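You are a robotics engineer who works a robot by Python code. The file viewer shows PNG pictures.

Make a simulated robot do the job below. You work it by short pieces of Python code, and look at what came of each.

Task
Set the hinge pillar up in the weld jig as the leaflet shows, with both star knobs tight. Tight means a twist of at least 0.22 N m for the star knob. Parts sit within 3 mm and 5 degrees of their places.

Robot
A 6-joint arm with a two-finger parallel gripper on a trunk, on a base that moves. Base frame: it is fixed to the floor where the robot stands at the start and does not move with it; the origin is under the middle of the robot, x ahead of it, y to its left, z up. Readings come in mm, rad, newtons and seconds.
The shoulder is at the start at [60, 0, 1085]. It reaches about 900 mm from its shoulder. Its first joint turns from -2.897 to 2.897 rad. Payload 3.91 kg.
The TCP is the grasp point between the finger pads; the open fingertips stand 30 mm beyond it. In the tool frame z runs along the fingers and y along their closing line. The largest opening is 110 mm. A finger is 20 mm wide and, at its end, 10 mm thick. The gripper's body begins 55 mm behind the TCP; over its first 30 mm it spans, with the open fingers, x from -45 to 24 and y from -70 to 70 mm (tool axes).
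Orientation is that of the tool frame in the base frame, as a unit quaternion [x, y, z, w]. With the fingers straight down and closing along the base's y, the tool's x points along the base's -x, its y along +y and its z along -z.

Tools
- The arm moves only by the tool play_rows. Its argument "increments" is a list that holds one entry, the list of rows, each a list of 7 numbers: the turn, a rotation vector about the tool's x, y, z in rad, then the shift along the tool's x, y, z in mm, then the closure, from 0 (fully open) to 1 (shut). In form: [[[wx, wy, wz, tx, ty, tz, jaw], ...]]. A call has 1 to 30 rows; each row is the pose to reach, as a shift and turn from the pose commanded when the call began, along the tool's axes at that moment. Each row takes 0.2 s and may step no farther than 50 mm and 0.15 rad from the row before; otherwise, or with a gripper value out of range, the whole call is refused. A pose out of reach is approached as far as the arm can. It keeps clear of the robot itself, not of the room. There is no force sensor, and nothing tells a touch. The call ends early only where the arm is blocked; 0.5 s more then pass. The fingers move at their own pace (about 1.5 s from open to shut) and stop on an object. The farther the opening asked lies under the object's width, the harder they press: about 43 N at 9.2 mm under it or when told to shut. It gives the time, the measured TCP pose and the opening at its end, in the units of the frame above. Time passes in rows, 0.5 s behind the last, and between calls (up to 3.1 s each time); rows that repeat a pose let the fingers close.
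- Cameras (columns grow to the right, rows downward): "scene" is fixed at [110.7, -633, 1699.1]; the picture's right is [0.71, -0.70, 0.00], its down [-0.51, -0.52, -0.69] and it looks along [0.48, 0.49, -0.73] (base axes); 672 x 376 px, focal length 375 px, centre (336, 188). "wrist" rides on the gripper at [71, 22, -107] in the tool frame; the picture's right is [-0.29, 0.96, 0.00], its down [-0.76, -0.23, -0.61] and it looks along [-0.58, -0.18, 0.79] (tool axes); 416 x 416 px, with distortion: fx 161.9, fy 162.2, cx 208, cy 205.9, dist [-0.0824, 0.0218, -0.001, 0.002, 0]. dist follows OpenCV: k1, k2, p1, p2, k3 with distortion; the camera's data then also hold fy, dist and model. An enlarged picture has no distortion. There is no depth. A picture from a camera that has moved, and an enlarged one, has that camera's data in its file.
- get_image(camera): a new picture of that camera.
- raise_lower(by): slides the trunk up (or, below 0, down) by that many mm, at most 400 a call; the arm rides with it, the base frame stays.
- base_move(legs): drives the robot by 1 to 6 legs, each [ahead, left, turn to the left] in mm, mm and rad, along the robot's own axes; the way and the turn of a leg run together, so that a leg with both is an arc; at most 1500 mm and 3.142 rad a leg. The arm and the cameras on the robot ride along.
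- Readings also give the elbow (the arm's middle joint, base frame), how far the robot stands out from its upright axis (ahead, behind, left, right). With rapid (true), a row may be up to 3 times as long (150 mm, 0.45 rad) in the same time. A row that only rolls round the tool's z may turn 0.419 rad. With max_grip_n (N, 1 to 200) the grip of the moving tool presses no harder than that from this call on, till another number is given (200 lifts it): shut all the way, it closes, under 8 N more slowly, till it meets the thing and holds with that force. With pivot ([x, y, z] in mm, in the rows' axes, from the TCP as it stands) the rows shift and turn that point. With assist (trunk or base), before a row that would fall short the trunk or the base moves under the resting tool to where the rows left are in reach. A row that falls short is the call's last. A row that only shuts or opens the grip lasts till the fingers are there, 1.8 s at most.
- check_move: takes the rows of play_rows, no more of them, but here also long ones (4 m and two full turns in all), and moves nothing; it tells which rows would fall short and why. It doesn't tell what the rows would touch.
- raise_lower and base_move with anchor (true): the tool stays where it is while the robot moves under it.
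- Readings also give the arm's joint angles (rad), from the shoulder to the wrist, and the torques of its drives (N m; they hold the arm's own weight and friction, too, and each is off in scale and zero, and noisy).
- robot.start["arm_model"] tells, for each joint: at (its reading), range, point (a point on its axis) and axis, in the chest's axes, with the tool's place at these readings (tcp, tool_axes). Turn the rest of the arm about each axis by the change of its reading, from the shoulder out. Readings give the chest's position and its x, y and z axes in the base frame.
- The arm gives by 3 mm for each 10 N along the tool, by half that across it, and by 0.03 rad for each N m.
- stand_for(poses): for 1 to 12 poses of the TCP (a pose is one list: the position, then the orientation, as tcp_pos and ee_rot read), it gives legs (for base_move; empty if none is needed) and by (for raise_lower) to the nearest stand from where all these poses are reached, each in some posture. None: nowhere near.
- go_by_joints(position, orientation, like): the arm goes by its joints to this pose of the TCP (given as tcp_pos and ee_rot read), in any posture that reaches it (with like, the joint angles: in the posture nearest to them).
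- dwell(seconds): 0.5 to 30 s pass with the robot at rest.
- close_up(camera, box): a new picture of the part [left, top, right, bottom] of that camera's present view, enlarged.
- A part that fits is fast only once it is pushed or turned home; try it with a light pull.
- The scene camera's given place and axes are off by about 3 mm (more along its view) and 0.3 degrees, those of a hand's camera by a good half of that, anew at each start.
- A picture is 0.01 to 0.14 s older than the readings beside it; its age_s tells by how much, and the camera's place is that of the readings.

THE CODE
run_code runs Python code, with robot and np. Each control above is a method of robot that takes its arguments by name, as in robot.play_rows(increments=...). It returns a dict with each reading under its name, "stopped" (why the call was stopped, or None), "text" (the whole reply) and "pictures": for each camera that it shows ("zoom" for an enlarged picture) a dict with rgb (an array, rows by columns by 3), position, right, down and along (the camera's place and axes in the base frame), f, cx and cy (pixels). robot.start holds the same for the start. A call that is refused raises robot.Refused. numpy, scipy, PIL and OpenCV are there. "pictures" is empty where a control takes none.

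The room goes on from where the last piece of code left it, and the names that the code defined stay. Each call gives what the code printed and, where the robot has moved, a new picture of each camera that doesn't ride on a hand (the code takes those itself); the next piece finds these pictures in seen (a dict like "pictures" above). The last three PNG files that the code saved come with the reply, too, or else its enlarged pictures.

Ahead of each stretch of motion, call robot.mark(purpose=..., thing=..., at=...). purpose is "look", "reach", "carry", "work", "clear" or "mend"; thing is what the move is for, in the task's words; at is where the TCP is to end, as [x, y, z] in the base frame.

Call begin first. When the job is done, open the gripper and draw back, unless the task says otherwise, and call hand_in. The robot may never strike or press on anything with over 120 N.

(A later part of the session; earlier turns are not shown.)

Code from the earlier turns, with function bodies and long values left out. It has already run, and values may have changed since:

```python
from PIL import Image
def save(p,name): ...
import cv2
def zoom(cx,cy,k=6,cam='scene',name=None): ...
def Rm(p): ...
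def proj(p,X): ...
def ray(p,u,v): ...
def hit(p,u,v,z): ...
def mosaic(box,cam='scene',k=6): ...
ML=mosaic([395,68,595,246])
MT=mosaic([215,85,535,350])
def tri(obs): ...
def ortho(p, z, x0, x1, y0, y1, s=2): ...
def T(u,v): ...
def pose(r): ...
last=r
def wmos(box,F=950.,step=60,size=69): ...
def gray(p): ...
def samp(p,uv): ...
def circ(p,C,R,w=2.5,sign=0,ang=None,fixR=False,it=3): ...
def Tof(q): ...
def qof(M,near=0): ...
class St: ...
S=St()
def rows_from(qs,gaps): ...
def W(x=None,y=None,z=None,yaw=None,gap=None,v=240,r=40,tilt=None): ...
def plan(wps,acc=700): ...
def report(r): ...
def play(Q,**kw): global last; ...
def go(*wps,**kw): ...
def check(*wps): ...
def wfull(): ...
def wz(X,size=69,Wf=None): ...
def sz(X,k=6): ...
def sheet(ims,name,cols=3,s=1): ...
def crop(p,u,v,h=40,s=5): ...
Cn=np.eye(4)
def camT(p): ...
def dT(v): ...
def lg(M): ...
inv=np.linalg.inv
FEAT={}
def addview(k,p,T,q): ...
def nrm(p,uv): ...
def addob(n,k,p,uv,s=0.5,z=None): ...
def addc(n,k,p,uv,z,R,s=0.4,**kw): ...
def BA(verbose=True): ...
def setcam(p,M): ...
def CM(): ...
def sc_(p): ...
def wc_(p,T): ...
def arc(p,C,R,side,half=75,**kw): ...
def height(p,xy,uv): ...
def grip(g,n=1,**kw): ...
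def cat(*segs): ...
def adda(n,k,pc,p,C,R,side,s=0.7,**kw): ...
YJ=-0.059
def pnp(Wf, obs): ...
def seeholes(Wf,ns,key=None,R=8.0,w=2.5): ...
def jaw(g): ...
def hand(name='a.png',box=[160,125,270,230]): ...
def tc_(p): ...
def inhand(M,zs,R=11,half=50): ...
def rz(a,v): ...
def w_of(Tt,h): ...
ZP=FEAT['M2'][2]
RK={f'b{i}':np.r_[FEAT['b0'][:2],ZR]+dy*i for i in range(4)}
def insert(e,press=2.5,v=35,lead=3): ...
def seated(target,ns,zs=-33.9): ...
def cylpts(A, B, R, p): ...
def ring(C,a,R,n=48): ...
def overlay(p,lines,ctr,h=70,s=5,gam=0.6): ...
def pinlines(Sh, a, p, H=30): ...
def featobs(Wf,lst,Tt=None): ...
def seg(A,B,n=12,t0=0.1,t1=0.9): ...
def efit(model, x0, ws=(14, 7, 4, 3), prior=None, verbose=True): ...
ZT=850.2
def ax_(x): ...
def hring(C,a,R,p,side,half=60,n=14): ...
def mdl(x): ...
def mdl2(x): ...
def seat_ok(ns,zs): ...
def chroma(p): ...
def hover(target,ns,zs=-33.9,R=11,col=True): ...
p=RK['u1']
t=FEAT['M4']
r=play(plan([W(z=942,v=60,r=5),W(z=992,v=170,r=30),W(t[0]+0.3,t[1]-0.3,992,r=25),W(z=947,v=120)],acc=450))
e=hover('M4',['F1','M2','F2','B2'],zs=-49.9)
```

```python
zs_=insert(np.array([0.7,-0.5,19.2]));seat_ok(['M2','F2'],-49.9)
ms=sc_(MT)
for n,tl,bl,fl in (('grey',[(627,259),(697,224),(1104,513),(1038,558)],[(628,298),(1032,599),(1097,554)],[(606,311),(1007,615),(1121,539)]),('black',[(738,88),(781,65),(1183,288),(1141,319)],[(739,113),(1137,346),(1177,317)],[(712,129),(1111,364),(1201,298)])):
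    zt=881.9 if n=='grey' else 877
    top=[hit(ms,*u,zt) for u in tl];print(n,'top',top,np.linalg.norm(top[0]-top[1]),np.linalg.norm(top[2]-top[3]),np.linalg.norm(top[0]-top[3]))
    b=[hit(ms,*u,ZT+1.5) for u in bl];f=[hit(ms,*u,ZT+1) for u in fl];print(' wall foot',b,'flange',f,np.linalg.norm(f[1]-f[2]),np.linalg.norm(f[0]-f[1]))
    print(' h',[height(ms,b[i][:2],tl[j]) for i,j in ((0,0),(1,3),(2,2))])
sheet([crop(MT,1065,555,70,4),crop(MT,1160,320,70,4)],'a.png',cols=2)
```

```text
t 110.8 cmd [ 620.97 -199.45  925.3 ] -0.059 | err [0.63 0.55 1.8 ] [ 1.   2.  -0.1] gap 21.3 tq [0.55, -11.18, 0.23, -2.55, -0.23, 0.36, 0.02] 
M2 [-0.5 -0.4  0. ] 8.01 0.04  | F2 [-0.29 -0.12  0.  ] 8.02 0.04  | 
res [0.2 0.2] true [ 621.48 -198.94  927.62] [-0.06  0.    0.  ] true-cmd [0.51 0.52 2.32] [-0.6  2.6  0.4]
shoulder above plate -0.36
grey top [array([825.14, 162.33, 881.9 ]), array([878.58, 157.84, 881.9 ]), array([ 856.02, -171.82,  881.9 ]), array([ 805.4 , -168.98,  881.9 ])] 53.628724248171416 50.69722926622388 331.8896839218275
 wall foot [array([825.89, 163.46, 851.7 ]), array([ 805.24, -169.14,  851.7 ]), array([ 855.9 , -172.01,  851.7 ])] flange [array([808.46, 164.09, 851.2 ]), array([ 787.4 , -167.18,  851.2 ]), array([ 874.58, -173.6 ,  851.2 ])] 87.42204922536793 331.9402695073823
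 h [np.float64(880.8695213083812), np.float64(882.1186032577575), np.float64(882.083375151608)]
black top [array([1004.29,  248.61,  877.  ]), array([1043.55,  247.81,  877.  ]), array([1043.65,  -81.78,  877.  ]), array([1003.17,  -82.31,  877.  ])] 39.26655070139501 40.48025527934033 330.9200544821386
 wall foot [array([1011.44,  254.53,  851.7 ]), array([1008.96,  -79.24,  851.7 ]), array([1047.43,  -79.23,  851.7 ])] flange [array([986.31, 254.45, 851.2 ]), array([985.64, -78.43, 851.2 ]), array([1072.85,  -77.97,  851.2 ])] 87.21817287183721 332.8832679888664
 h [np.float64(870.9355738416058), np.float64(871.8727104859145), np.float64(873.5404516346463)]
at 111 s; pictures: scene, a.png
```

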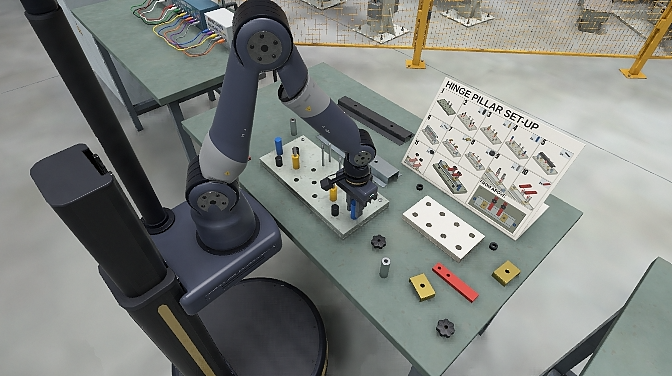

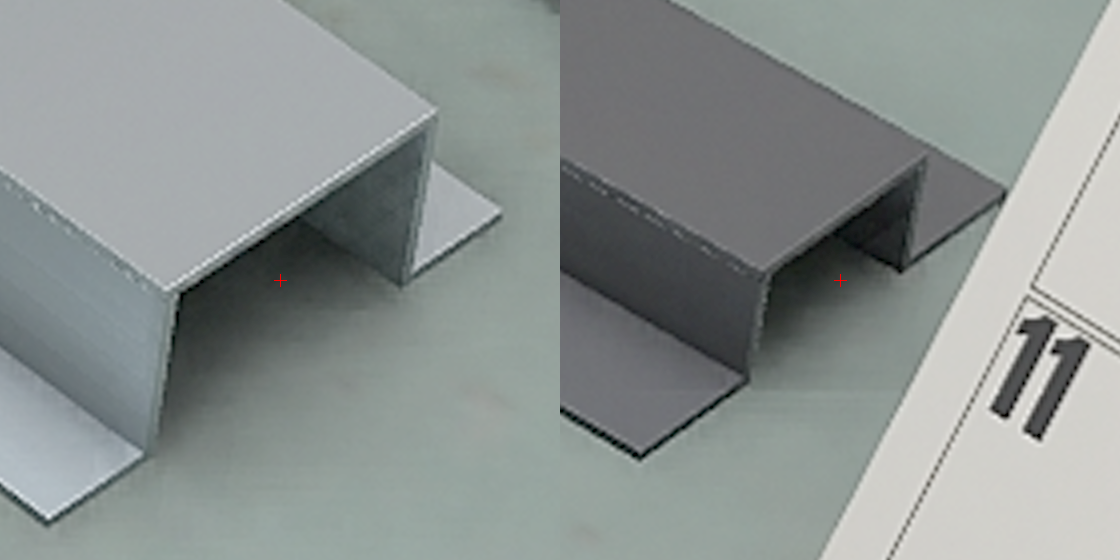

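```python
print('edge',[hit(ms,*h,ZT) for h in [(0,432),(560,1000)]])
for uv in ((844,123),(1060,246)): print(circ(ms,hit(ms,*uv,872.5),5.5,sign=1,w=1.5))
robot.mark(purpose='clear',thing='blue end stop',at=[621,-199,1020])
r=play(cat(('g',37,1),[W(z=975,r=20),W(640,-180,1022,-0.35,gap=45)]))
def base(dx,dy):
    global last
    c0=np.array(last['chest position']);h0=np.array(last['chest axes'])[0];t0=np.array(last['tcp_pos'])
    r=robot.base_move(legs=[[dx,dy,0]]);last=r
    c1=np.array(r['chest position']);h1=np.array(r['chest axes'])[0];da=np.arctan2(h1[1],h1[0])-np.arctan2(h0[1],h0[0])
    d=S.q[:3]-c0;p1=c1+rz(da,d);p2=S.q[:3]+np.array(r['tcp_pos'])-t0
    S.q[:2]=(p1[:2]+p2[:2])/2;S.q[3]+=da;print(c0,c1,da,r['robot x, y, heading']);report(r);return r
robot.mark(purpose='reach',thing='black inner pillar',at=[1029,88,885])
r=base(13,100)
Wf=wfull();Tt=seeholes(Wf,['F1','F2','M2','B2']);save(Wf,'a.png')
```

```text
edge [array([491.83, 325.01, 850.2 ]), array([ 462.4 , -180.69,  850.2 ])]
(array([1029.24,  177.64,  872.5 ]), np.float64(5.433827895041747), np.float64(0.10886025428855906))
(array([1028.61,   -1.9 ,  872.5 ]), np.float64(5.533338014056687), np.float64(0.08885257040576677))
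t 113.3 cmd [ 640. -180. 1022.] -0.35 | err [-0.7  0.6  0.3] [ 0.3 -1.6  2.3] gap 44.2 tq [-0.08, -11.59, 0.34, -5.02, -0.23, -0.06, 0.01] 
[ 274.   -14.4 1084.4] [ 287.    84.3 1084.7] 9.999978966710983e-05 [286.7, 84.7, -0.0]
t 114.7 cmd [ 653.71  -80.23 1022.  ] -0.35 | err [-0.01  1.63 -1.4 ] [ 0.2 -2.   0.3] gap 44.2 tq [-0.08, -11.58, 0.25, -4.91, -0.13, 0.02, -0.01] 
F1 [-0.82 -0.26  0.  ] 8.03 0.05  | F2 [-0.84  0.37  0.  ] 8.02 0.05  | M2 [-1.04  0.17  0.  ] 8.04 0.05  | B2 [-1.26  0.52  0.  ] 8.02 0.05  | 
res [0.4 0.1 0.2 0.5] true [ 653.1   -78.82 1022.47] [-0.35 -0.    0.  ] true-cmd [-0.61  1.41  0.47] [-1.2 -2.5  0.9]
at 115 s; pictures: scene, a.png
```

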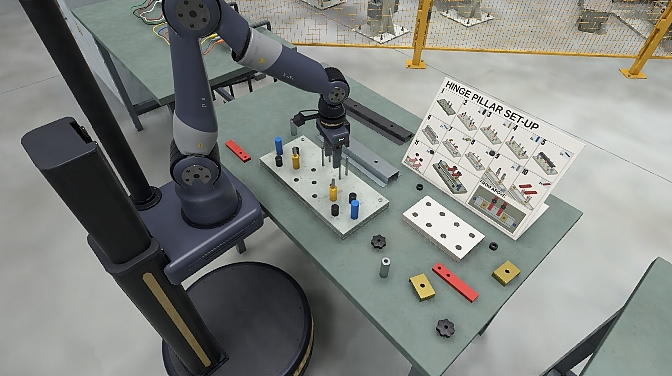

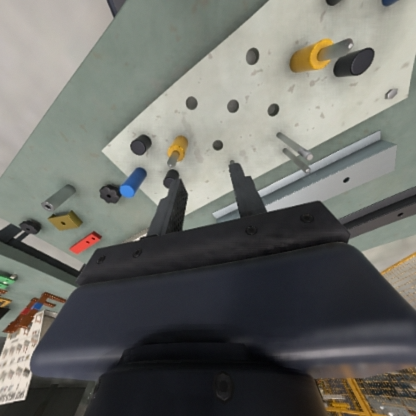

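```python
S.q[:3]+=[-0.2,1.1,0]
wp=[W(760,-30,1020,-0.8,r=60),W(1028.9,87.9,960,0.0035-np.pi/2,gap=58,r=30),W(z=912,v=110)]
check(*wp);r=go(*wp);print(r['joint angles'],r['trunk travel left (down, up)'])
Wf,M=hand('a.png',[130,30,290,230]);Tt=camT(Wf)@inv(Cn);print(qof(Tt))
mc=wc_(M,Tt);print(circ(mc,[1029.2,177.6,872.5],5.5,sign=1,w=2.5))
sheet([M],'a.png',cols=1,s=0.5)
```

```text
13 every row is in reach
t 118.5 cmd [1028.9   87.9  912. ] -1.567 | err [ 0.2  0.1 -1.3] [ 5.  -2.8 -0. ] gap 58.0 tq [0.52, -27.95, 0.18, -6.27, -0.14, -0.09, -0.03] 
[-0.005, 1.367, 0.0, 0.328, -0.002, 1.447, 1.569] [-525.0, 65.0]
[1026.76   88.21  910.54   -1.57   -0.      0.  ]
(array([1029.85,  179.26,  872.5 ]), np.float64(5.805135701344179), np.float64(0.002706645431301613))
at 119 s; pictures: scene, a.png
```

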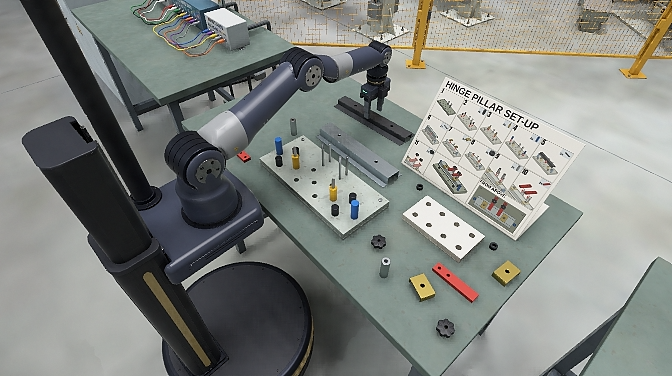

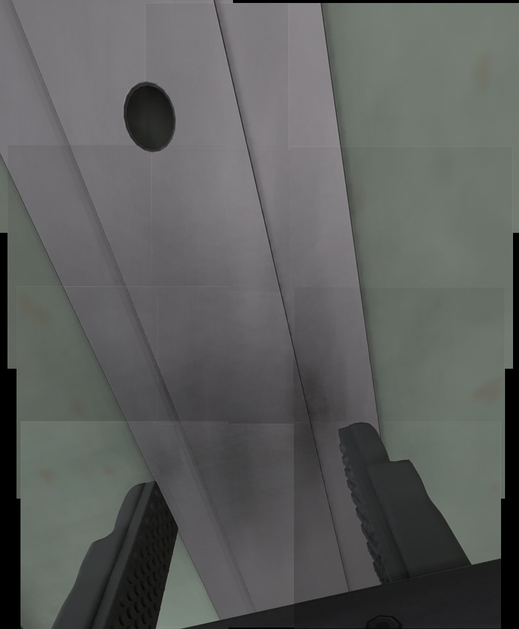

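```python
def PP(x,pts):
    # x: cx,cy,ztop,yaw ; pts in part frame (across, along, dz)
    return rz(x[3],np.array(pts,float))+x[:3]
def hcirc(cx,cy,z,R,a0=0,a1=360,n=30):
    t=np.radians(np.linspace(a0,a1,n));return np.stack([cx+R*np.cos(t),cy+R*np.sin(t),np.full(n,float(z))],1)
def mdl(x):
    return [(mc,PP(x,hcirc(0,90,0,x[5]))),(mc,PP(x,seg([x[4],-20,0],[x[4],110,0]))),(mc,PP(x,seg([43.6,20,-20.5],[43.6,120,-20.5]))),(mc,PP(x,seg([-43.6,20,-20.5],[-43.6,110,-20.5])))]
xx=efit(mdl,[1029.8,89.2,872.5,0.0035,19.5,5.8],ws=(10,6,3));t=qof(Tt);print(xx[:3]-t[:3],xx[3]-t[3]-np.pi/2)
sheet([overlay(mc,[L for _,L in mdl(xx)],xx[:3]+[0,50,0],520,0.5)],'a.png',cols=1)
```

```text
fit [1029.143, 89.318, 872.151, -0.007, 19.746, 5.845] res [0.0, 0.0, -0.2, -0.4]
[  2.38   1.11 -38.39] -0.011552696395453754
at 119 s; pictures: a.png
```

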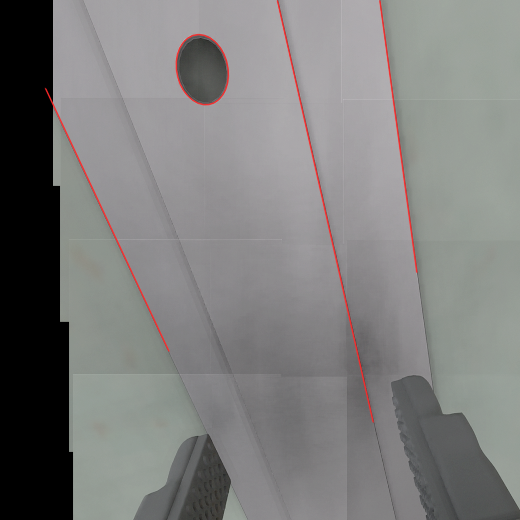

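```python
x,y,z=S.q[:3]
r=play(cat([W(x+2.4,y+1.1,z-10,S.q[3]-0.0115,v=60,r=4),W(z=z-25.4,v=50)],('g',0,1)))
assert 36<r['finger_gap']<42
Wf,M=hand('a.png',[130,10,290,230]);mc=tc_(M)
# hand frame: fingers down, yaw 0 -> the pillar runs along x
xh=efit(mdl,[0,0,-13,np.pi/2,19.75,5.85],ws=(10,6,3));print(xh[3]-np.pi/2)
t=FEAT['M2']
robot.mark(purpose='carry',thing='black inner pillar',at=[*map(float,t[:2]),943])
wp=[W(z=z+15,v=80,r=25),W(860,70,1028,v=200,r=70),W(t[0],t[1],1028,YJ-np.pi/2,v=200,r=20),W(z=984,v=80)]
check(*wp);r=play(plan(wp,acc=400))
Wf,M=hand('a.png',[130,10,290,230]);zs0=sz(FEAT['M3']+[0,0,70]);sheet([cv2.resize(M['rgb'],None,fx=.45,fy=.45,interpolation=cv2.INTER_AREA),zs0],'a.png',cols=2)
```

```text
t 120.2 cmd [1031.3   89.   886.6] -1.579 | err [-0.8 -0.8 -0.3] [ 0.9 -2.8  2.8] gap 39.8 tq [0.54, -27.93, 0.19, -7.04, -0.29, -0.16, 0.01] 
fit [-0.113, 0.174, -13.252, 1.575, 19.684, 5.852] res [-0.0, 0.0, -0.0, -0.1]
0.003948079110978053
17 every row is in reach
t 123.9 cmd [631.98 -20.07 984.  ] -1.63 | err [-0.38 -0.33 -0.4 ] [-0.4 -6.9  4.4] gap 40.0 tq [0.44, -13.1, 0.32, -5.93, -0.03, 0.1, -0.04]
at 124 s; pictures: scene, a.png
```

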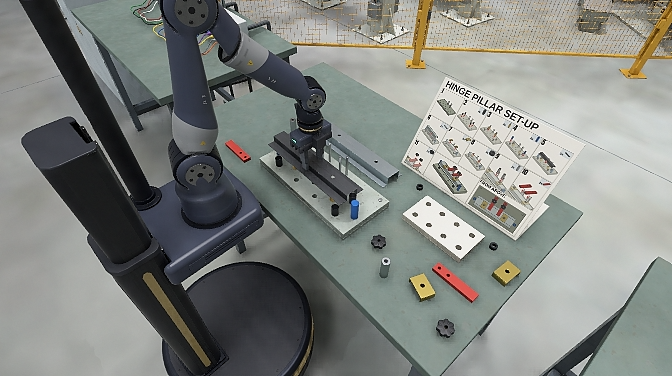

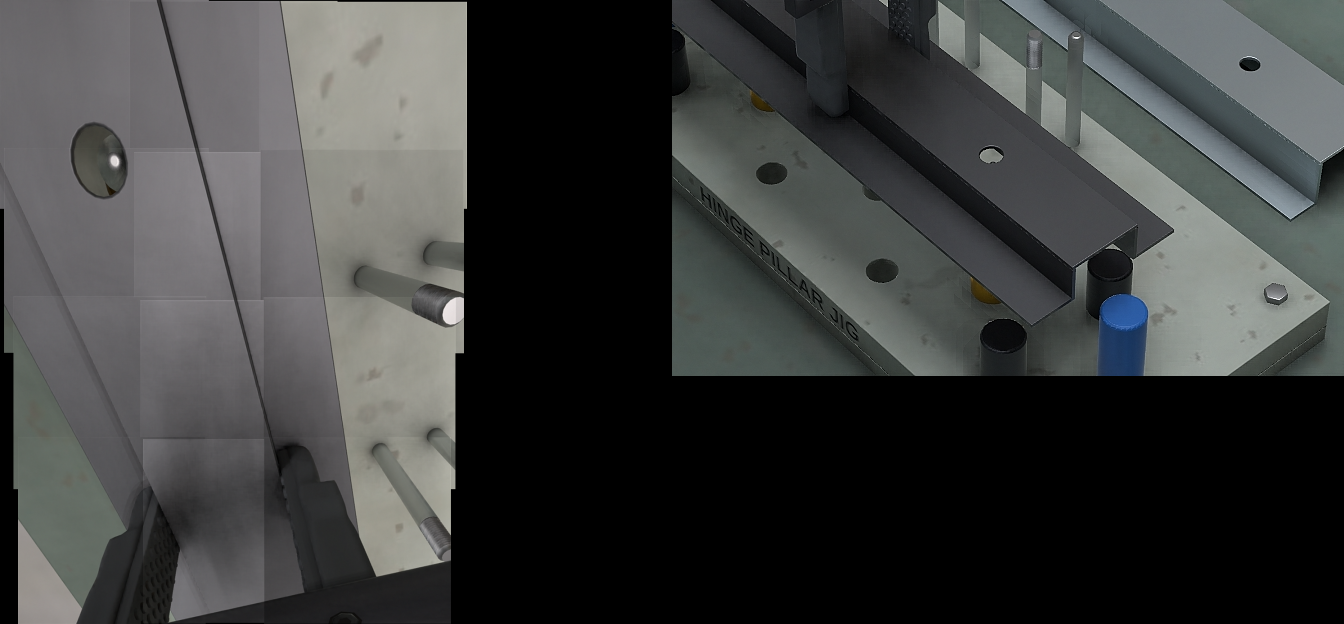

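```python
mc=tc_(M);xh=efit(mdl,xh,ws=(10,6,3))
Tt=seeholes(Wf,['F1','F2'],w=3)
ms_=sc_(zs0);hl=w_of(Tt,PP(xh,[0,90,0]));hr=w_of(Tt,PP(xh,[0,-90,0]));
if hl[1]<hr[1]: hl,hr=hr,hl
print('wrist',hl-FEAT['M1'],hr-FEAT['M3'])
print('scene R',circ(ms_,hr,5.5,w=1.5)[0]-FEAT['M3'])
zl=sc_(sz(hl));zw=wc_(wz(hl,Wf=Wf),Tt);up=np.array([0,0,1.])
tipz=ZP+85.5
sheet([overlay(zw,[ring(hl,up,5.85),ring(np.r_[FEAT['M1'][:2],tipz],up,1.2)],hl,100,2),overlay(zl,[ring(hl,up,5.85)],hl,50,4),overlay(ms_,[ring(hr,up,5.85)],hr,25,8)],'a.png')
```

```text
fit [-0.031, 0.346, -12.716, 1.575, 19.559, 5.83] res [0.0, -0.1, 0.1, 0.3]
F1 [ 0.14 -0.74  0.  ] 7.68 0.36 BAD | F2 [-2.31 -1.16  0.  ] 9.22 0.46 BAD | 
res [] true [630.97 -19.72 984.18] [-1.63 -0.01  0.  ] true-cmd [-1.01  0.35  0.18] [-0.6 -6.4  4.3]
wrist [-1.06  0.41 92.79] [-0.34  0.17 93.99]
scene R [-2.08 -0.62 93.99]
at 124 s; pictures: a.png
```

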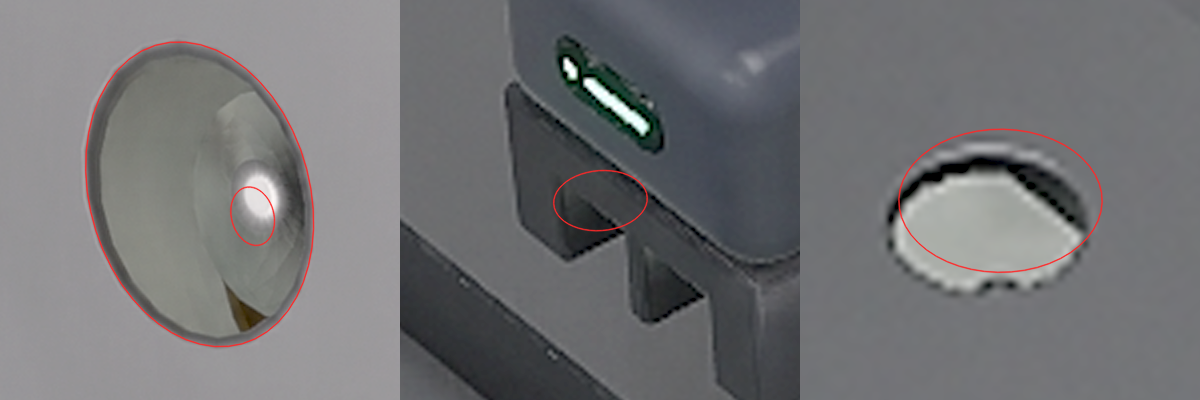

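```python
def zerr(): return last['tcp_pos'][2]-S.q[2]
x,y,z=S.q[:3]
r=go(W(x+1.3,y+0.15,z-3,v=25,r=1,tilt=(0.005,-0.002)),W(z=967,v=35))
assert zerr()<2.5
r=go(W(z=941.8,v=50))
Wf,M=hand('a.png',[130,10,290,230]);zs0=sz(FEAT['M3']+[0,0,40]);sheet([cv2.resize(M['rgb'],None,fx=.3,fy=.3,interpolation=cv2.INTER_AREA),zs0],'a.png',cols=2,s=0.8)
```

```text
t 124.9 cmd [633.28 -19.92 967.  ] -1.63 | err [-1.98 -0.48  1.2 ] [-1.8 -5.1 -0.8] gap 40.0 tq [0.18, -13.17, 0.16, -5.04, -0.1, 0.11, 0.0] 
t 125.8 cmd [633.28 -19.92 941.8 ] -1.63 | err [-1.88 -0.68  1.6 ] [-1.8 -5.   2. ] gap 39.9 tq [0.11, -12.51, 0.3, -3.61, -0.07, -0.03, 0.03]
at 126 s; pictures: scene, a.png
```

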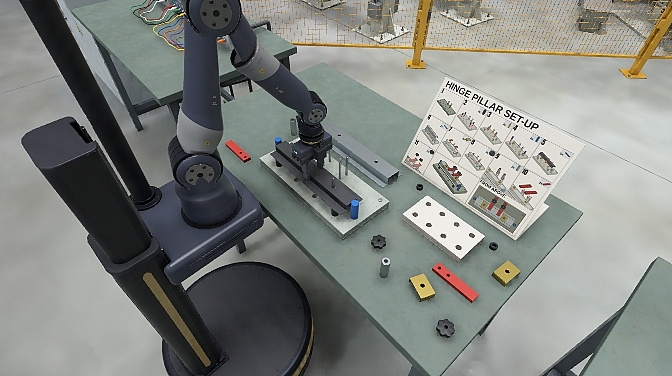

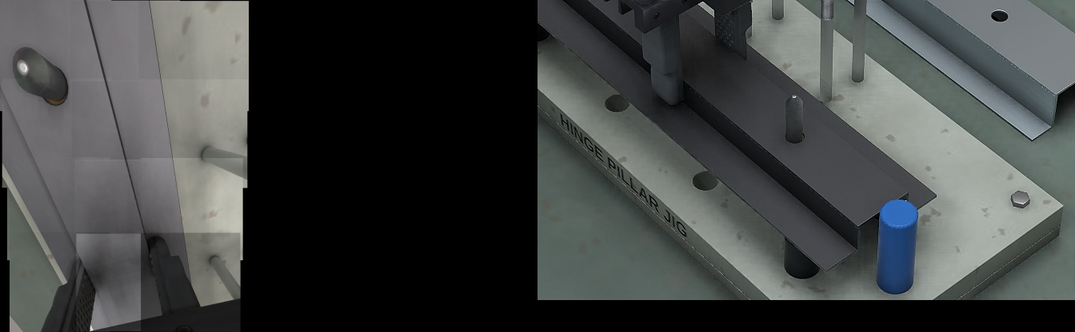

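```python
robot.mark(purpose='clear',thing='black inner pillar',at=[633,-20,1015])
r=grip(56)
gc=(FEAT['g1']+FEAT['g2'])/2;gy=-np.arctan2(*(FEAT['g1']-FEAT['g2'])[:2]);print(gc,gy)
robot.mark(purpose='reach',thing='grey outer pillar',at=[*map(float,gc[:2]),890])
r=go(W(z=1018,r=35),W(gc[0]+1.5,gc[1],1012,gy-np.pi/2,gap=70,r=45,tilt=(0.003,0)),W(z=922,v=130))
Wf,M=hand('a.png',[130,10,290,230]);mc=tc_(M)
def mdlg(x):
    return [(mc,PP(x,hcirc(0,90,0,x[5]))),(mc,PP(x,seg([x[4],-10,0],[x[4],110,0]))),(mc,PP(x,seg([43.6,20,-30.2],[43.6,120,-30.2]))),(mc,PP(x,seg([-43.6,20,-30.2],[-43.6,110,-30.2])))]
xg=efit(mdlg,[0,0,-40,np.pi/2,26,5.85],ws=(20,10,6,3));print(xg[3]-np.pi/2)
sheet([overlay(mc,[L for _,L in mdlg(xg)],xg[:3]+[-50,0,0],520,0.4)],'a.png',cols=1)
```

```text
t 126.9 cmd [633.28 -19.92 941.8 ] -1.63 | err [-1.58  0.12 -0.8 ] [-1.8 -5.   2. ] gap 55.9 tq [-0.1, -10.94, 0.32, -3.74, -0.14, -0.07, 0.05] 
[841.46  -3.98 881.9 ] -0.06502776340849298
t 129.5 cmd [842.96  -3.98 922.  ] -1.636 | err [ 0.24  1.28 -1.7 ] [-1.5 -5.7  2.9] gap 69.7 tq [0.38, -20.84, 0.18, -4.65, -0.11, -0.07, -0.04] 
fit [0.435, -0.943, -37.554, 1.573, 25.567, 5.836] res [0.0, 0.0, -0.1, -0.3]
0.002621441312745665
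at 129 s; pictures: scene, a.png
```

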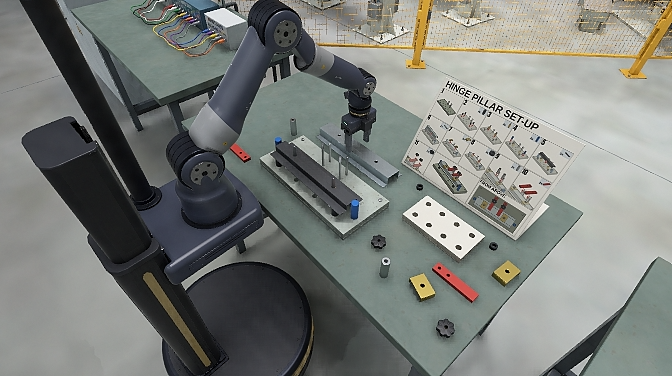

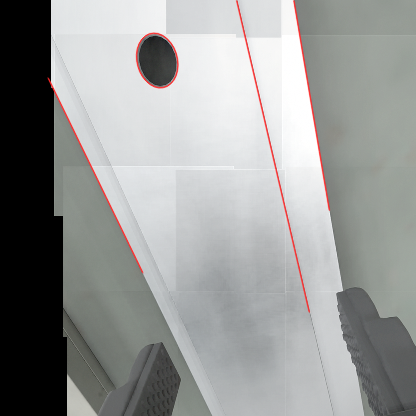

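```python
x,y,z=S.q[:3];d=rz(S.q[3],[xg[0],xg[1],0])
r=play(cat([W(x+d[0],y+d[1],z-10,S.q[3]+0.002,v=60,r=4),W(z=z-30,v=50)],('g',0,1)))
assert 48<r['finger_gap']<54
t=FEAT['M2']
robot.mark(purpose='carry',thing='grey outer pillar',at=[*map(float,t[:2]),950])
wp=[W(z=920,v=80,r=10),W(z=1032,v=180,r=45),W(t[0]+1.2,t[1],1030,YJ-np.pi/2,v=200,r=20,tilt=(0.005,-0.002)),W(z=980,v=80)]
r=play(plan(wp,acc=400))
Wf,M=hand('a.png',[130,10,290,230]);mc=tc_(M);xh=efit(mdlg,[0,0,-8,np.pi/2,25.6,5.85],ws=(10,6,3))
Tt=camT(Wf)@inv(Cn);print(qof(Tt))
hl=w_of(Tt,PP(xh,[0,90,0]));hr=w_of(Tt,PP(xh,[0,-90,0]));print('wrist',hl-FEAT['M1'],hr-FEAT['M3'])
ms_=sc_(sz(hr));zw=wc_(wz(hl,Wf=Wf),Tt)
sheet([overlay(zw,[ring(hl,up,5.85),ring(np.r_[FEAT['M1'][:2],tipz],up,1.2)],hl,100,2),overlay(ms_,[ring(hr,up,5.85)],hr,25,8)],'a.png',cols=2)
```

```text
t 131.7 cmd [841.99  -4.36 892.  ] -1.634 | err [-0.19  0.26 -1.  ] [ 0.8 -4.3  4.3] gap 51.9 tq [0.93, -21.3, 0.31, -5.29, -0.39, -0.15, 0.02] 
t 135.0 cmd [633.18 -20.07 980.  ] -1.63 | err [ 0.32 -0.23  0.6 ] [-0.4 -6.3  6.3] gap 51.9 tq [0.35, -12.38, 0.3, -5.99, 0.0, -0.06, -0.02] 
fit [-0.286, 0.087, -8.535, 1.567, 25.607, 5.853] res [-0.1, 0.1, -0.2, -0.5]
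[633.76 -20.13 979.54  -1.63  -0.     0.  ]
wrist [ 2.55  0.28 92.86] [ 1.18  0.16 93.01]
at 135 s; pictures: scene, a.png
```

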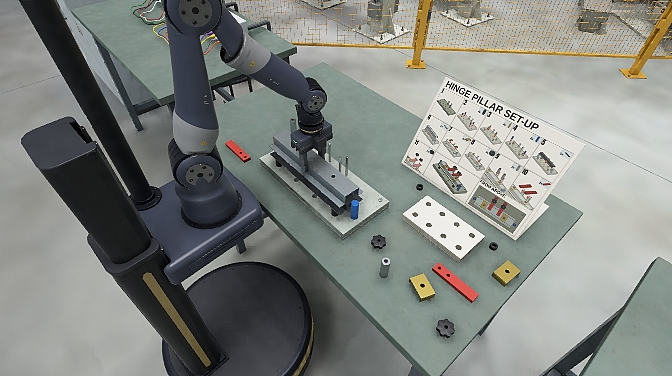

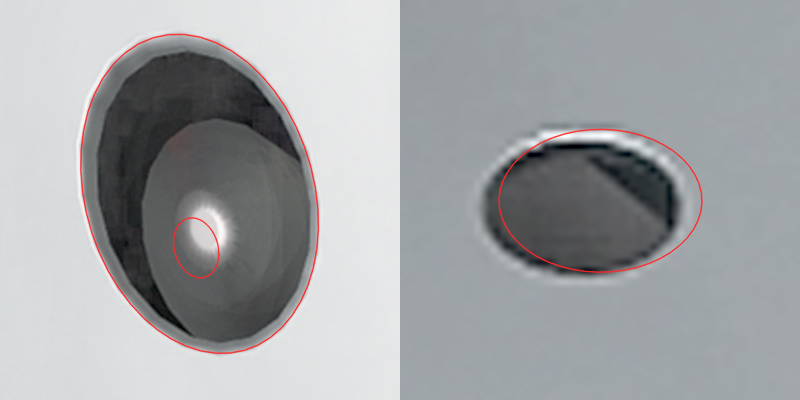

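```python
x,y,z=S.q[:3]
r=go(W(x-1.1,y-0.1,z-3,S.q[3]+0.010,v=25,r=1,tilt=(0.005,-0.004)),W(z=963,v=35))
assert zerr()<2.5
r=go(W(z=948.5,v=40))
zs0=sz(FEAT['M3']+[0,-30,40])
ms=sc_(MT);zb_=868.7
B1=[hit(ms,*T(*u),zb_) for u in [(368,609),(453,581),(524,700),(437,731)]];B2=[hit(ms,*T(*u),zb_) for u in [(873,571),(958,502),(1037,567),(952,640)]]
for B in (B1,B2): print(B,[round(np.linalg.norm(B[i]-B[(i+1)%4]),1) for i in range(4)],[round(np.degrees(np.arctan2(*(B[(i+1)%4]-B[i])[1::-1])),1) for i in range(4)],np.mean(B,0))
print(height(ms,B1[3][:2],T(430,752)),height(ms,B2[3][:2],T(936,661)))
for uv in (T(445,653),T(954,568)): print(circ(ms,hit(ms,*uv,zb_),5.7,sign=1,w=1.5))
sheet([zs0,crop(MT,*T(440,670),94,2),crop(MT,*T(950,580),94,2)],'a.png',cols=3,s=0.7)
```

```text
t 135.8 cmd [632.08 -20.17 963.  ] -1.62 | err [ 0.02 -0.03  0.9 ] [-4.7  0.6  1. ] gap 51.9 tq [0.49, -13.97, 0.39, -5.33, -0.04, 0.02, -0.04] 
t 136.5 cmd [632.08 -20.17 948.5 ] -1.62 | err [-0.58 -1.93  2.2 ] [-4.7 -5.   4. ] gap 52.0 tq [-0.23, -11.97, 0.18, -3.84, 0.11, 0.19, 0.02] 
[array([ 582.18, -426.52,  868.7 ]), array([ 618.17, -443.5 ,  868.7 ]), array([ 594.01, -496.08,  868.7 ]), array([ 558.04, -479.47,  868.7 ])] [np.float64(39.8), np.float64(57.9), np.float64(39.6), np.float64(58.2)] [np.float64(-25.3), np.float64(-114.7), np.float64(155.2), np.float64(65.5)] [ 588.1  -461.39  868.7 ]
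[array([ 748.29, -565.24,  868.7 ]), array([ 805.4 , -573.95,  868.7 ]), array([ 799.46, -613.05,  868.7 ]), array([ 742.06, -604.5 ,  868.7 ])] [np.float64(57.8), np.float64(39.5), np.float64(58.0), np.float64(39.7)] [np.float64(-8.7), np.float64(-98.6), np.float64(171.5), np.float64(81.0)] [ 773.8  -589.19  868.7 ]
850.9394261059441 850.5288620604193
(array([ 588.35, -461.03,  868.7 ]), np.float64(5.732177320953168), np.float64(0.05150613852770869))
(array([ 773.91, -588.64,  868.7 ]), np.float64(5.718838189969561), np.float64(0.09882524603376197))
at 136 s; pictures: scene, a.png
```

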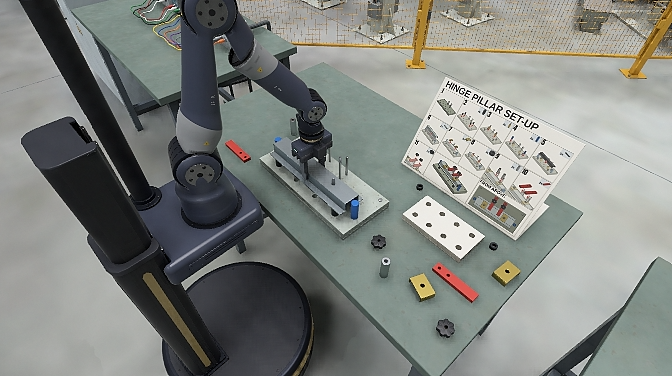

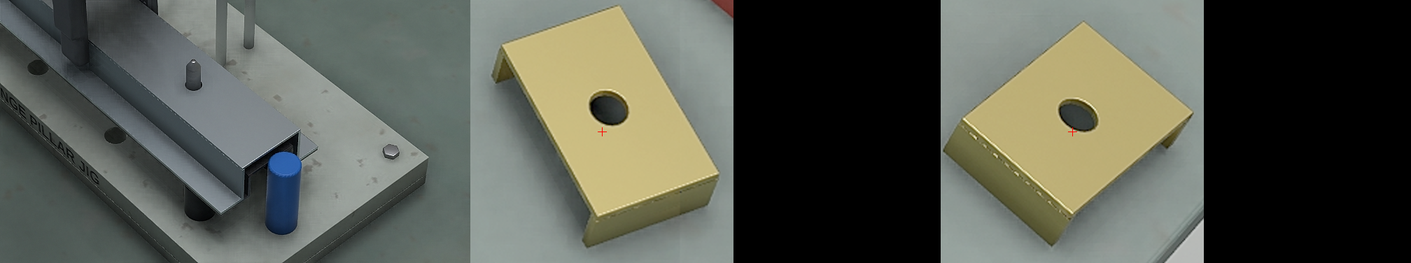

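```python
robot.mark(purpose='clear',thing='grey outer pillar',at=[632,-20,1015])
r=play(cat(('g',66,1),[W(z=1000,r=15),W(632,-35,1018,-1.45,gap=72,tilt=(0.002,0))]))
robot.mark(purpose='reach',thing='brass hinge plate',at=[588.3,-461.1,883])
r=base(-25,-214)
r=go(W(588.3,-461.1,990,np.radians(65.4-90),gap=76,r=45,tilt=(0,0)),W(z=912,v=130))
def mdlb(x):
    # long axis along hand y
    return [(mc,PP(x,hcirc(0,0,0,5.75))),(mc,PP(x,seg([-19.9,-24,0],[-19.9,18,0]))),(mc,PP(x,seg([19.9,-20,0],[19.9,18,0])))]
def brass(z0,ws=(22,10,5,3),x0=(0,0)):
    global mc
    Wf,M=hand('a.png',[140,115,285,235]);mc=tc_(M);xb=efit(mdlb,[*x0,z0,0],ws=ws,prior=np.array([5,5,1,.1]))
    return Wf,M,xb
Wf,M,xb=brass(868.7-912)
sheet([overlay(mc,[L for _,L in mdlb(xb)],xb[:3],300,0.7)],'a.png',cols=1)
```

```text
t 138.6 cmd [ 632.  -35. 1018.] -1.45 | err [-1.4  1.5 -0.4] [-2.  -6.3  1.2] gap 72.1 tq [-0.11, -8.91, 0.25, -5.11, -0.17, 0.06, 0.05] 
[ 287.1   84.3 1084.2] [ 262.5 -129.7 1085.3] 9.999981766699978e-05 [259.4, -128.0, -0.003]
t 140.3 cmd [ 607.51 -249.08 1018.  ] -1.45 | err [-1.31  1.38  0.9 ] [-2.1 -6.3  1.2] gap 72.1 tq [0.69, -8.71, 0.21, -5.24, -0.22, -0.07, 0.03] 
t 143.2 cmd [ 588.3 -461.1  912. ] -0.429 | err [-0.7 -0.7  2. ] [ 0.  -2.4 -1.5] gap 76.0 tq [0.18, -17.81, 0.38, -3.92, -0.14, 0.01, 0.04] 
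fit [1.394, 0.911, -46.97, -0.007] res [-0.1, -0.2, -0.2]
at 143 s; pictures: scene, a.png
```

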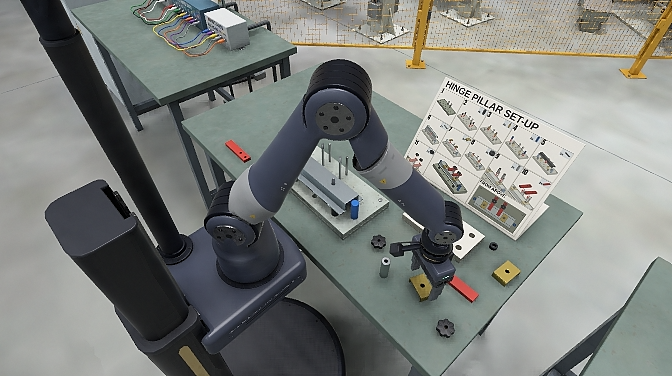

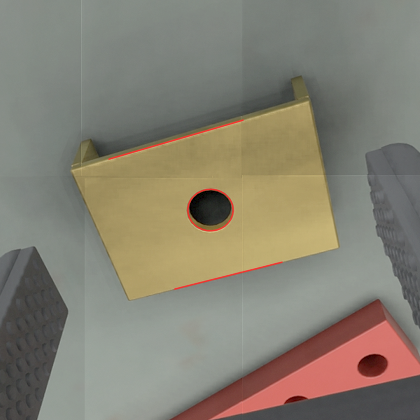

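```python
def pick_brass(xb,dz0):
    x,y,z=S.q[:3];k=(dz0-xb[2]);o=np.array([xb[0]-k*0.48,xb[1]+k*0.14,0]);d=rz(S.q[3],o)
    r=play(cat([W(x+d[0],y+d[1],z-10,S.q[3]+xb[3],v=60,r=4),W(z=883.2,v=50)],('g',0,1)))
    assert 54<r['finger_gap']<60
pick_brass(xb,-44.3)
t=FEAT['M1']
robot.mark(purpose='carry',thing='brass hinge plate',at=[*map(float,t[:2]),959.5])
r=play(plan([W(z=960,v=170,r=50),W(615,-200,1022,-1.2,r=90),W(t[0]+0.5,t[1],1020,YJ-np.pi/2,r=20,tilt=(0.002,0)),W(z=985,v=90)],acc=450))
def brass_hover(n):
    Wf,M,xb=brass(-15,ws=(14,8,4,3));Tt=camT(Wf)@inv(Cn);t=qof(Tt);print(t[:3],t[3]-YJ+np.pi/2,t[4:]*1e3)
    h=w_of(Tt,xb[:3]);print('hole-pin',h-FEAT[n]);zw=wc_(wz(h,Wf=Wf),Tt);ms_=sc_(sz(h))
    sheet([overlay(mc,[L for _,L in mdlb(xb)],xb[:3],300,0.66),overlay(zw,[ring(h,up,5.75),ring(np.r_[FEAT[n][:2],tipz],up,1.2)],h,66,3),overlay(ms_,[ring(h,up,5.75),ring(np.r_[FEAT[n][:2],tipz],up,1.2)],h,80,2.5)],'a.png');return Wf,M,xb,Tt,h
Wf,M,xb,Tt,h=brass_hover('M1')
```

```text
t 145.7 cmd [ 588.94 -459.98  883.2 ] -0.436 | err [-2.14 -1.52  2.  ] [-3.  -2.8 -3.5] gap 58.8 tq [0.04, -17.06, 0.37, -2.93, -0.17, 0.18, 0.0] 
t 150.1 cmd [637.79  69.66 985.  ] -1.63 | err [-0.59 -0.16 -0.7 ] [-0.4 -4.9 -2.7] gap 58.8 tq [0.2, -13.23, 0.24, -5.13, -0.1, 0.04, 0.0] 
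fit [1.48, -0.245, -17.151, 0.001] res [-0.2, 0.0, -0.0]
[636.8   70.35 982.44] 0.00024321308713926015 [-2.45 -1.27]
hole-pin [-0.79 -0.81 87.22]
at 150 s; pictures: scene, a.png
```

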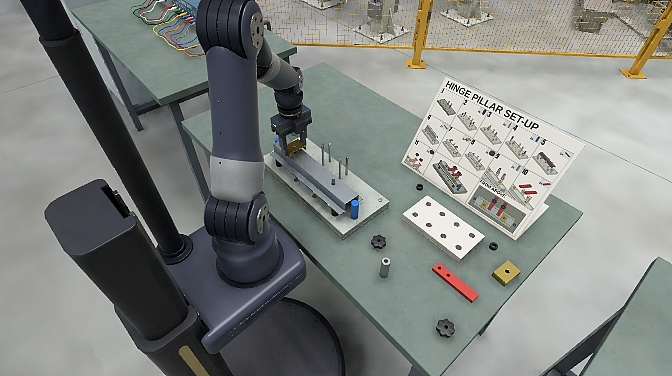

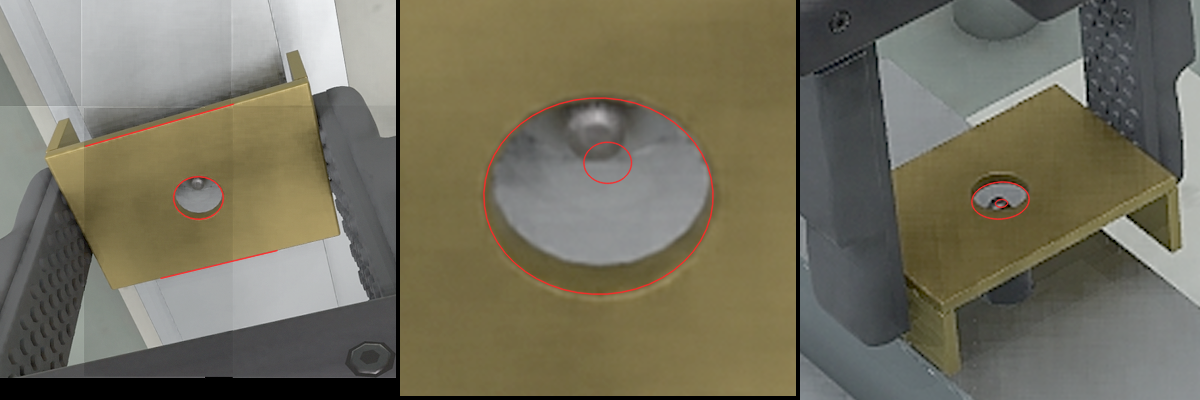

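```python
def anchor(p,X,uv):
    # shift camera sideways so that X projects at uv
    d=ray(p,*uv);v=np.array(X)-p['position'];s=v-d*(v@d);q=dict(p);q['position']=p['position']+s;return q
def ov2px(p,ctr,h,s,xy): return proj(p,ctr)[0]-h+np.array(xy)/s
zw=wc_(wz(h,Wf=Wf),Tt);ms_=sc_(sz(h));tip=np.r_[FEAT['M1'][:2],tipz]
zw2=anchor(zw,tip,ov2px(zw,h,66,3,(597-400,132)))
Cs,R,e=circ(ms_,h+[0,0,2.5],5.75,w=1.2,sign=1,ang=(-20,120),fixR=True);print(Cs,e)
for uv in (proj(ms_,Cs)[0],ov2px(ms_,h,80,2.5,(201,192))):
    X,res=tri([(zw2,*proj(zw,h)[0]),(ms_,*uv)]);print(X-tip,res)
```

```text
[636.12  68.48 967.79] 0.09097155705910032
[-0.72 -1.14  4.03] [0.34 0.34]
[-0.55 -1.29  3.98] [0.12 0.12]
at 150 s; pictures: 517_zoom.png, 518_zoom.png
```

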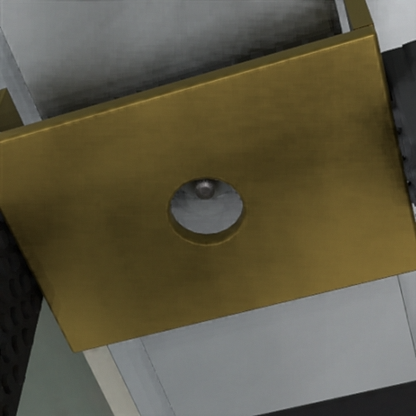

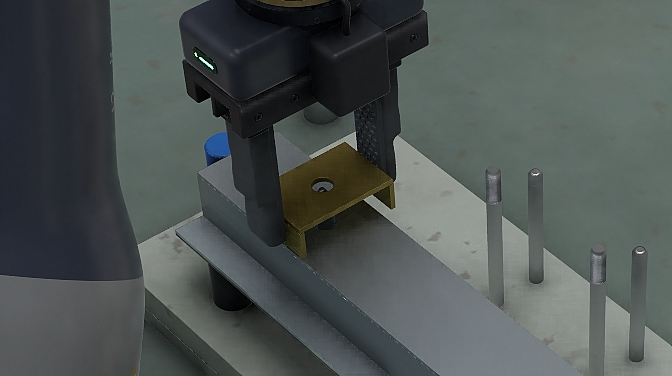

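```python
def set_brass(e,dyaw=0):
    x,y,z=S.q[:3];top=tipz+e[2];z0=zerr()
    r=go(W(x-e[0],y-e[1],z-2,S.q[3]+dyaw,v=25,r=1),W(z=z-(top-955.5),v=30))
    assert zerr()<3.0
    r=go(W(z=z-(top-945)-2,v=35))
set_brass([-0.6,-1.2,4.0])
zs0=sz(FEAT['M1']+[0,0,65])
robot.mark(purpose='clear',thing='brass hinge plate',at=[638,70,1015])
r=grip(72)
robot.mark(purpose='reach',thing='brass hinge plate',at=[773.9,-588.7,883])
r=go(W(z=1020,r=30),W(640,-200,1018,r=120),W(774.3,-588.4,975,np.radians(-98.6),gap=76,r=40,tilt=(0.002,0.002)),W(z=911,v=120))
Wf,M,xb=brass(-44)
sheet([overlay(mc,[L for _,L in mdlb(xb)],xb[:3],300,0.6),sz(FEAT['M1']+[0,0,65])],'a.png',cols=2,s=0.8)
```

```text
t 151.0 cmd [638.39  70.86 972.93] -1.63 | err [-0.69  0.04 -2.33] [-0.4 -4.9 -2.7] gap 58.8 tq [-0.15, -14.41, 0.25, -4.46, -0.16, -0.07, 0.01] 
t 151.8 cmd [638.39  70.86 960.43] -1.63 | err [-1.99  2.74  2.97] [ -1.8 -11.9   1.7] gap 58.8 tq [0.83, -7.09, 0.4, -1.7, -0.35, -0.33, 0.01] 
t 152.6 cmd [638.39  70.86 960.43] -1.63 | err [-1.89 -0.66 -2.63] [ -1.8 -11.9   1.7] gap 72.1 tq [0.35, -14.17, 0.18, -4.39, -0.05, -0.11, -0.06] 
t 157.8 cmd [ 774.3 -588.4  911. ] -1.721 | err [-1.   0.5  3. ] [ 0.  -3.5 -3.3] gap 75.9 tq [-0.05, -26.51, 0.31, -6.04, -0.14, -0.05, 0.03] 
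fit [1.256, 0.862, -46.21, -0.005] res [-0.1, -0.2, -0.2]
at 158 s; pictures: scene, a.png
```

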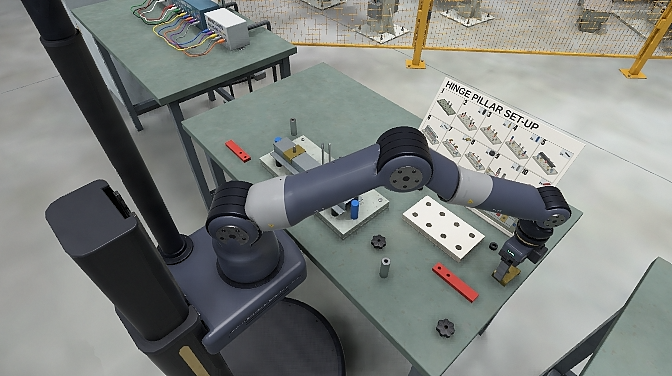

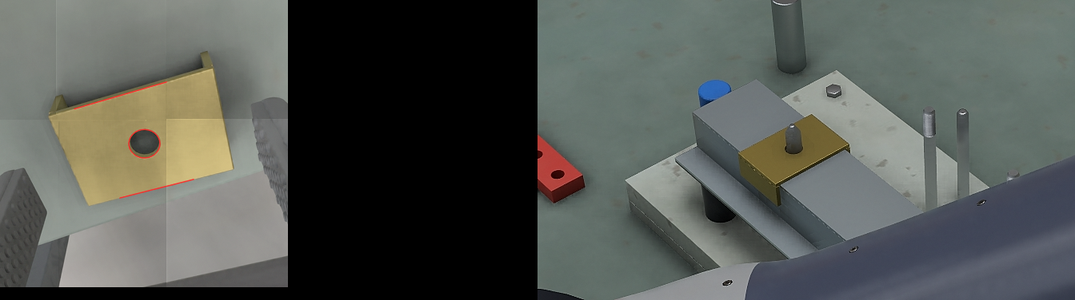

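```python
S.q[4]+=-0.0065;S.q[2]+=2.6;S.q[0]+=-1.0
def pick_brass(xb,dz0):
    x,y,z=S.q[:3];k=(dz0-xb[2]);o=np.array([xb[0]-k*0.48,xb[1]+k*0.14,0]);d=rz(S.q[3],o)
    r=play(cat([W(x+d[0],y+d[1],z-10,S.q[3]+xb[3],v=60,r=4,tilt=(0,0.002)),W(z=884.5,v=50)],('g',0,1)))
    assert 54<r['finger_gap']<60
pick_brass(xb,-45)
t=FEAT['M3']
robot.mark(purpose='carry',thing='brass hinge plate',at=[*map(float,t[:2]),961])
r=play(plan([W(z=960,v=170,r=50),W(660,-260,1018,r=90),W(t[0],t[1]+0.5,1018,YJ-np.pi/2,r=20,tilt=(0,0)),W(z=985,v=90)],acc=450))
Wf,M,xb,Tt,h=brass_hover('M3')
```

```text
t 160.1 cmd [ 774.22 -589.22  884.5 ] -1.726 | err [-0.82  0.82 -0.8 ] [-2.   3.   0.6] gap 58.9 tq [-0.1, -26.45, 0.31, -6.16, -0.08, 0.02, 0.0] 
t 164.3 cmd [ 626.65 -109.32  985.  ] -1.63 | err [-1.05 -0.68 -0.9 ] [-3.2 -1.3  4.3] gap 58.9 tq [0.1, -10.16, 0.26, -4.82, -0.18, -0.07, 0.05] 
fit [0.534, -0.213, -15.894, -0.001] res [-0.2, 0.2, 0.2]
[ 626.41 -108.35  985.28] -0.00494235288242395 [-1.84  1.82]
hole-pin [-0.51  0.92 91.31]
at 164 s; pictures: scene, a.png
```

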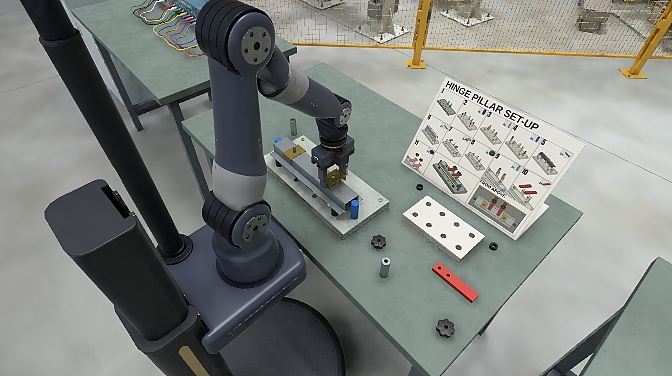

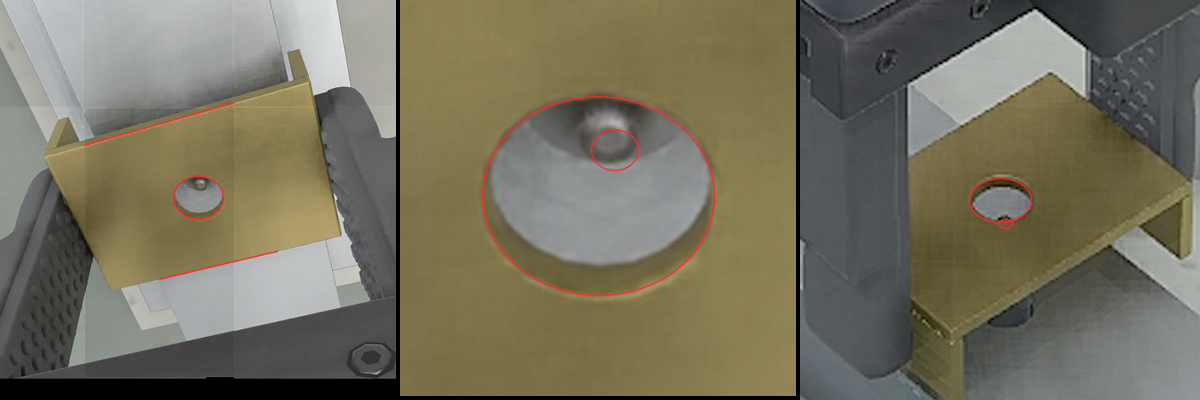

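```python
def set_brass(e,dyaw=0):
    x,y,z=S.q[:3];top=tipz+e[2];z0=zerr()
    r=go(W(x-e[0],y-e[1],z-2,S.q[3]+dyaw,v=25,r=1),W(z=z-(top-955.5),v=30))
    assert zerr()<3.0
    r=go(W(z=z-(top-945)-1,v=35))
set_brass([-0.3,0.1,5.8],0.005)
ms=sc_(MT);RG=[]
for uv,uvb in ((T(429,56),T(428,70)),(T(873,411),T(870,426))):
    b=arc(ms,hit(ms,*uvb,ZT),10,'near',half=80,w=2);print('bottom',b)
    for z in (859,860,861,862): print(z,arc(ms,hit(ms,*uv,z),10,'far',half=85,w=2,sign=1))
    RG.append(b[0])
sheet([crop(MT,*T(429,62),36,5),crop(MT,*T(872,418),36,5),crop(ML,582,512,36,5)],'a.png')
```

```text
t 165.4 cmd [ 626.95 -109.42  971.13] -1.625 | err [ 0.65  0.12 -0.43] [ 0.3 -1.4  1.5] gap 58.9 tq [-0.16, -11.22, 0.3, -4.09, -0.22, 0.0, 0.03] 
t 166.2 cmd [ 626.95 -109.42  959.63] -1.625 | err [ 0.85  0.52 -0.73] [0.3 0.1 2.8] gap 58.9 tq [0.49, -10.32, 0.23, -3.63, -0.08, 0.08, -0.09] 
bottom (array([ 867.64, -248.89,  850.2 ]), np.float64(10.360002356837569), np.float64(0.044222128015201534))
859 (array([ 868.64, -248.3 ,  859.  ]), np.float64(10.395676231951086), np.float64(0.05089639067888374))
860 (array([ 867.73, -248.76,  860.  ]), np.float64(10.390397472336364), np.float64(0.052924413233236045))
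861 (array([ 866.83, -249.22,  861.  ]), np.float64(10.374345621851996), np.float64(0.052924435006920234))
862 (array([ 865.93, -249.69,  862.  ]), np.float64(10.366873986199911), np.float64(0.05820428648815845))
bottom (array([ 829.87, -523.43,  850.2 ]), np.float64(10.466969492919294), np.float64(0.05135089465543352))
859 (array([ 830.63, -523.3 ,  859.  ]), np.float64(10.458608969457444), np.float64(0.051091688310616945))
860 (array([ 829.78, -523.43,  860.  ]), np.float64(10.444745628736888), np.float64(0.051370901711295325))
861 (array([ 828.91, -523.56,  861.  ]), np.float64(10.436694930184643), np.float64(0.05562448486767124))
862 (array([ 828.06, -523.7 ,  862.  ]), np.float64(10.42423386884839), np.float64(0.051937867680385885))
at 166 s; pictures: scene, a.png
```

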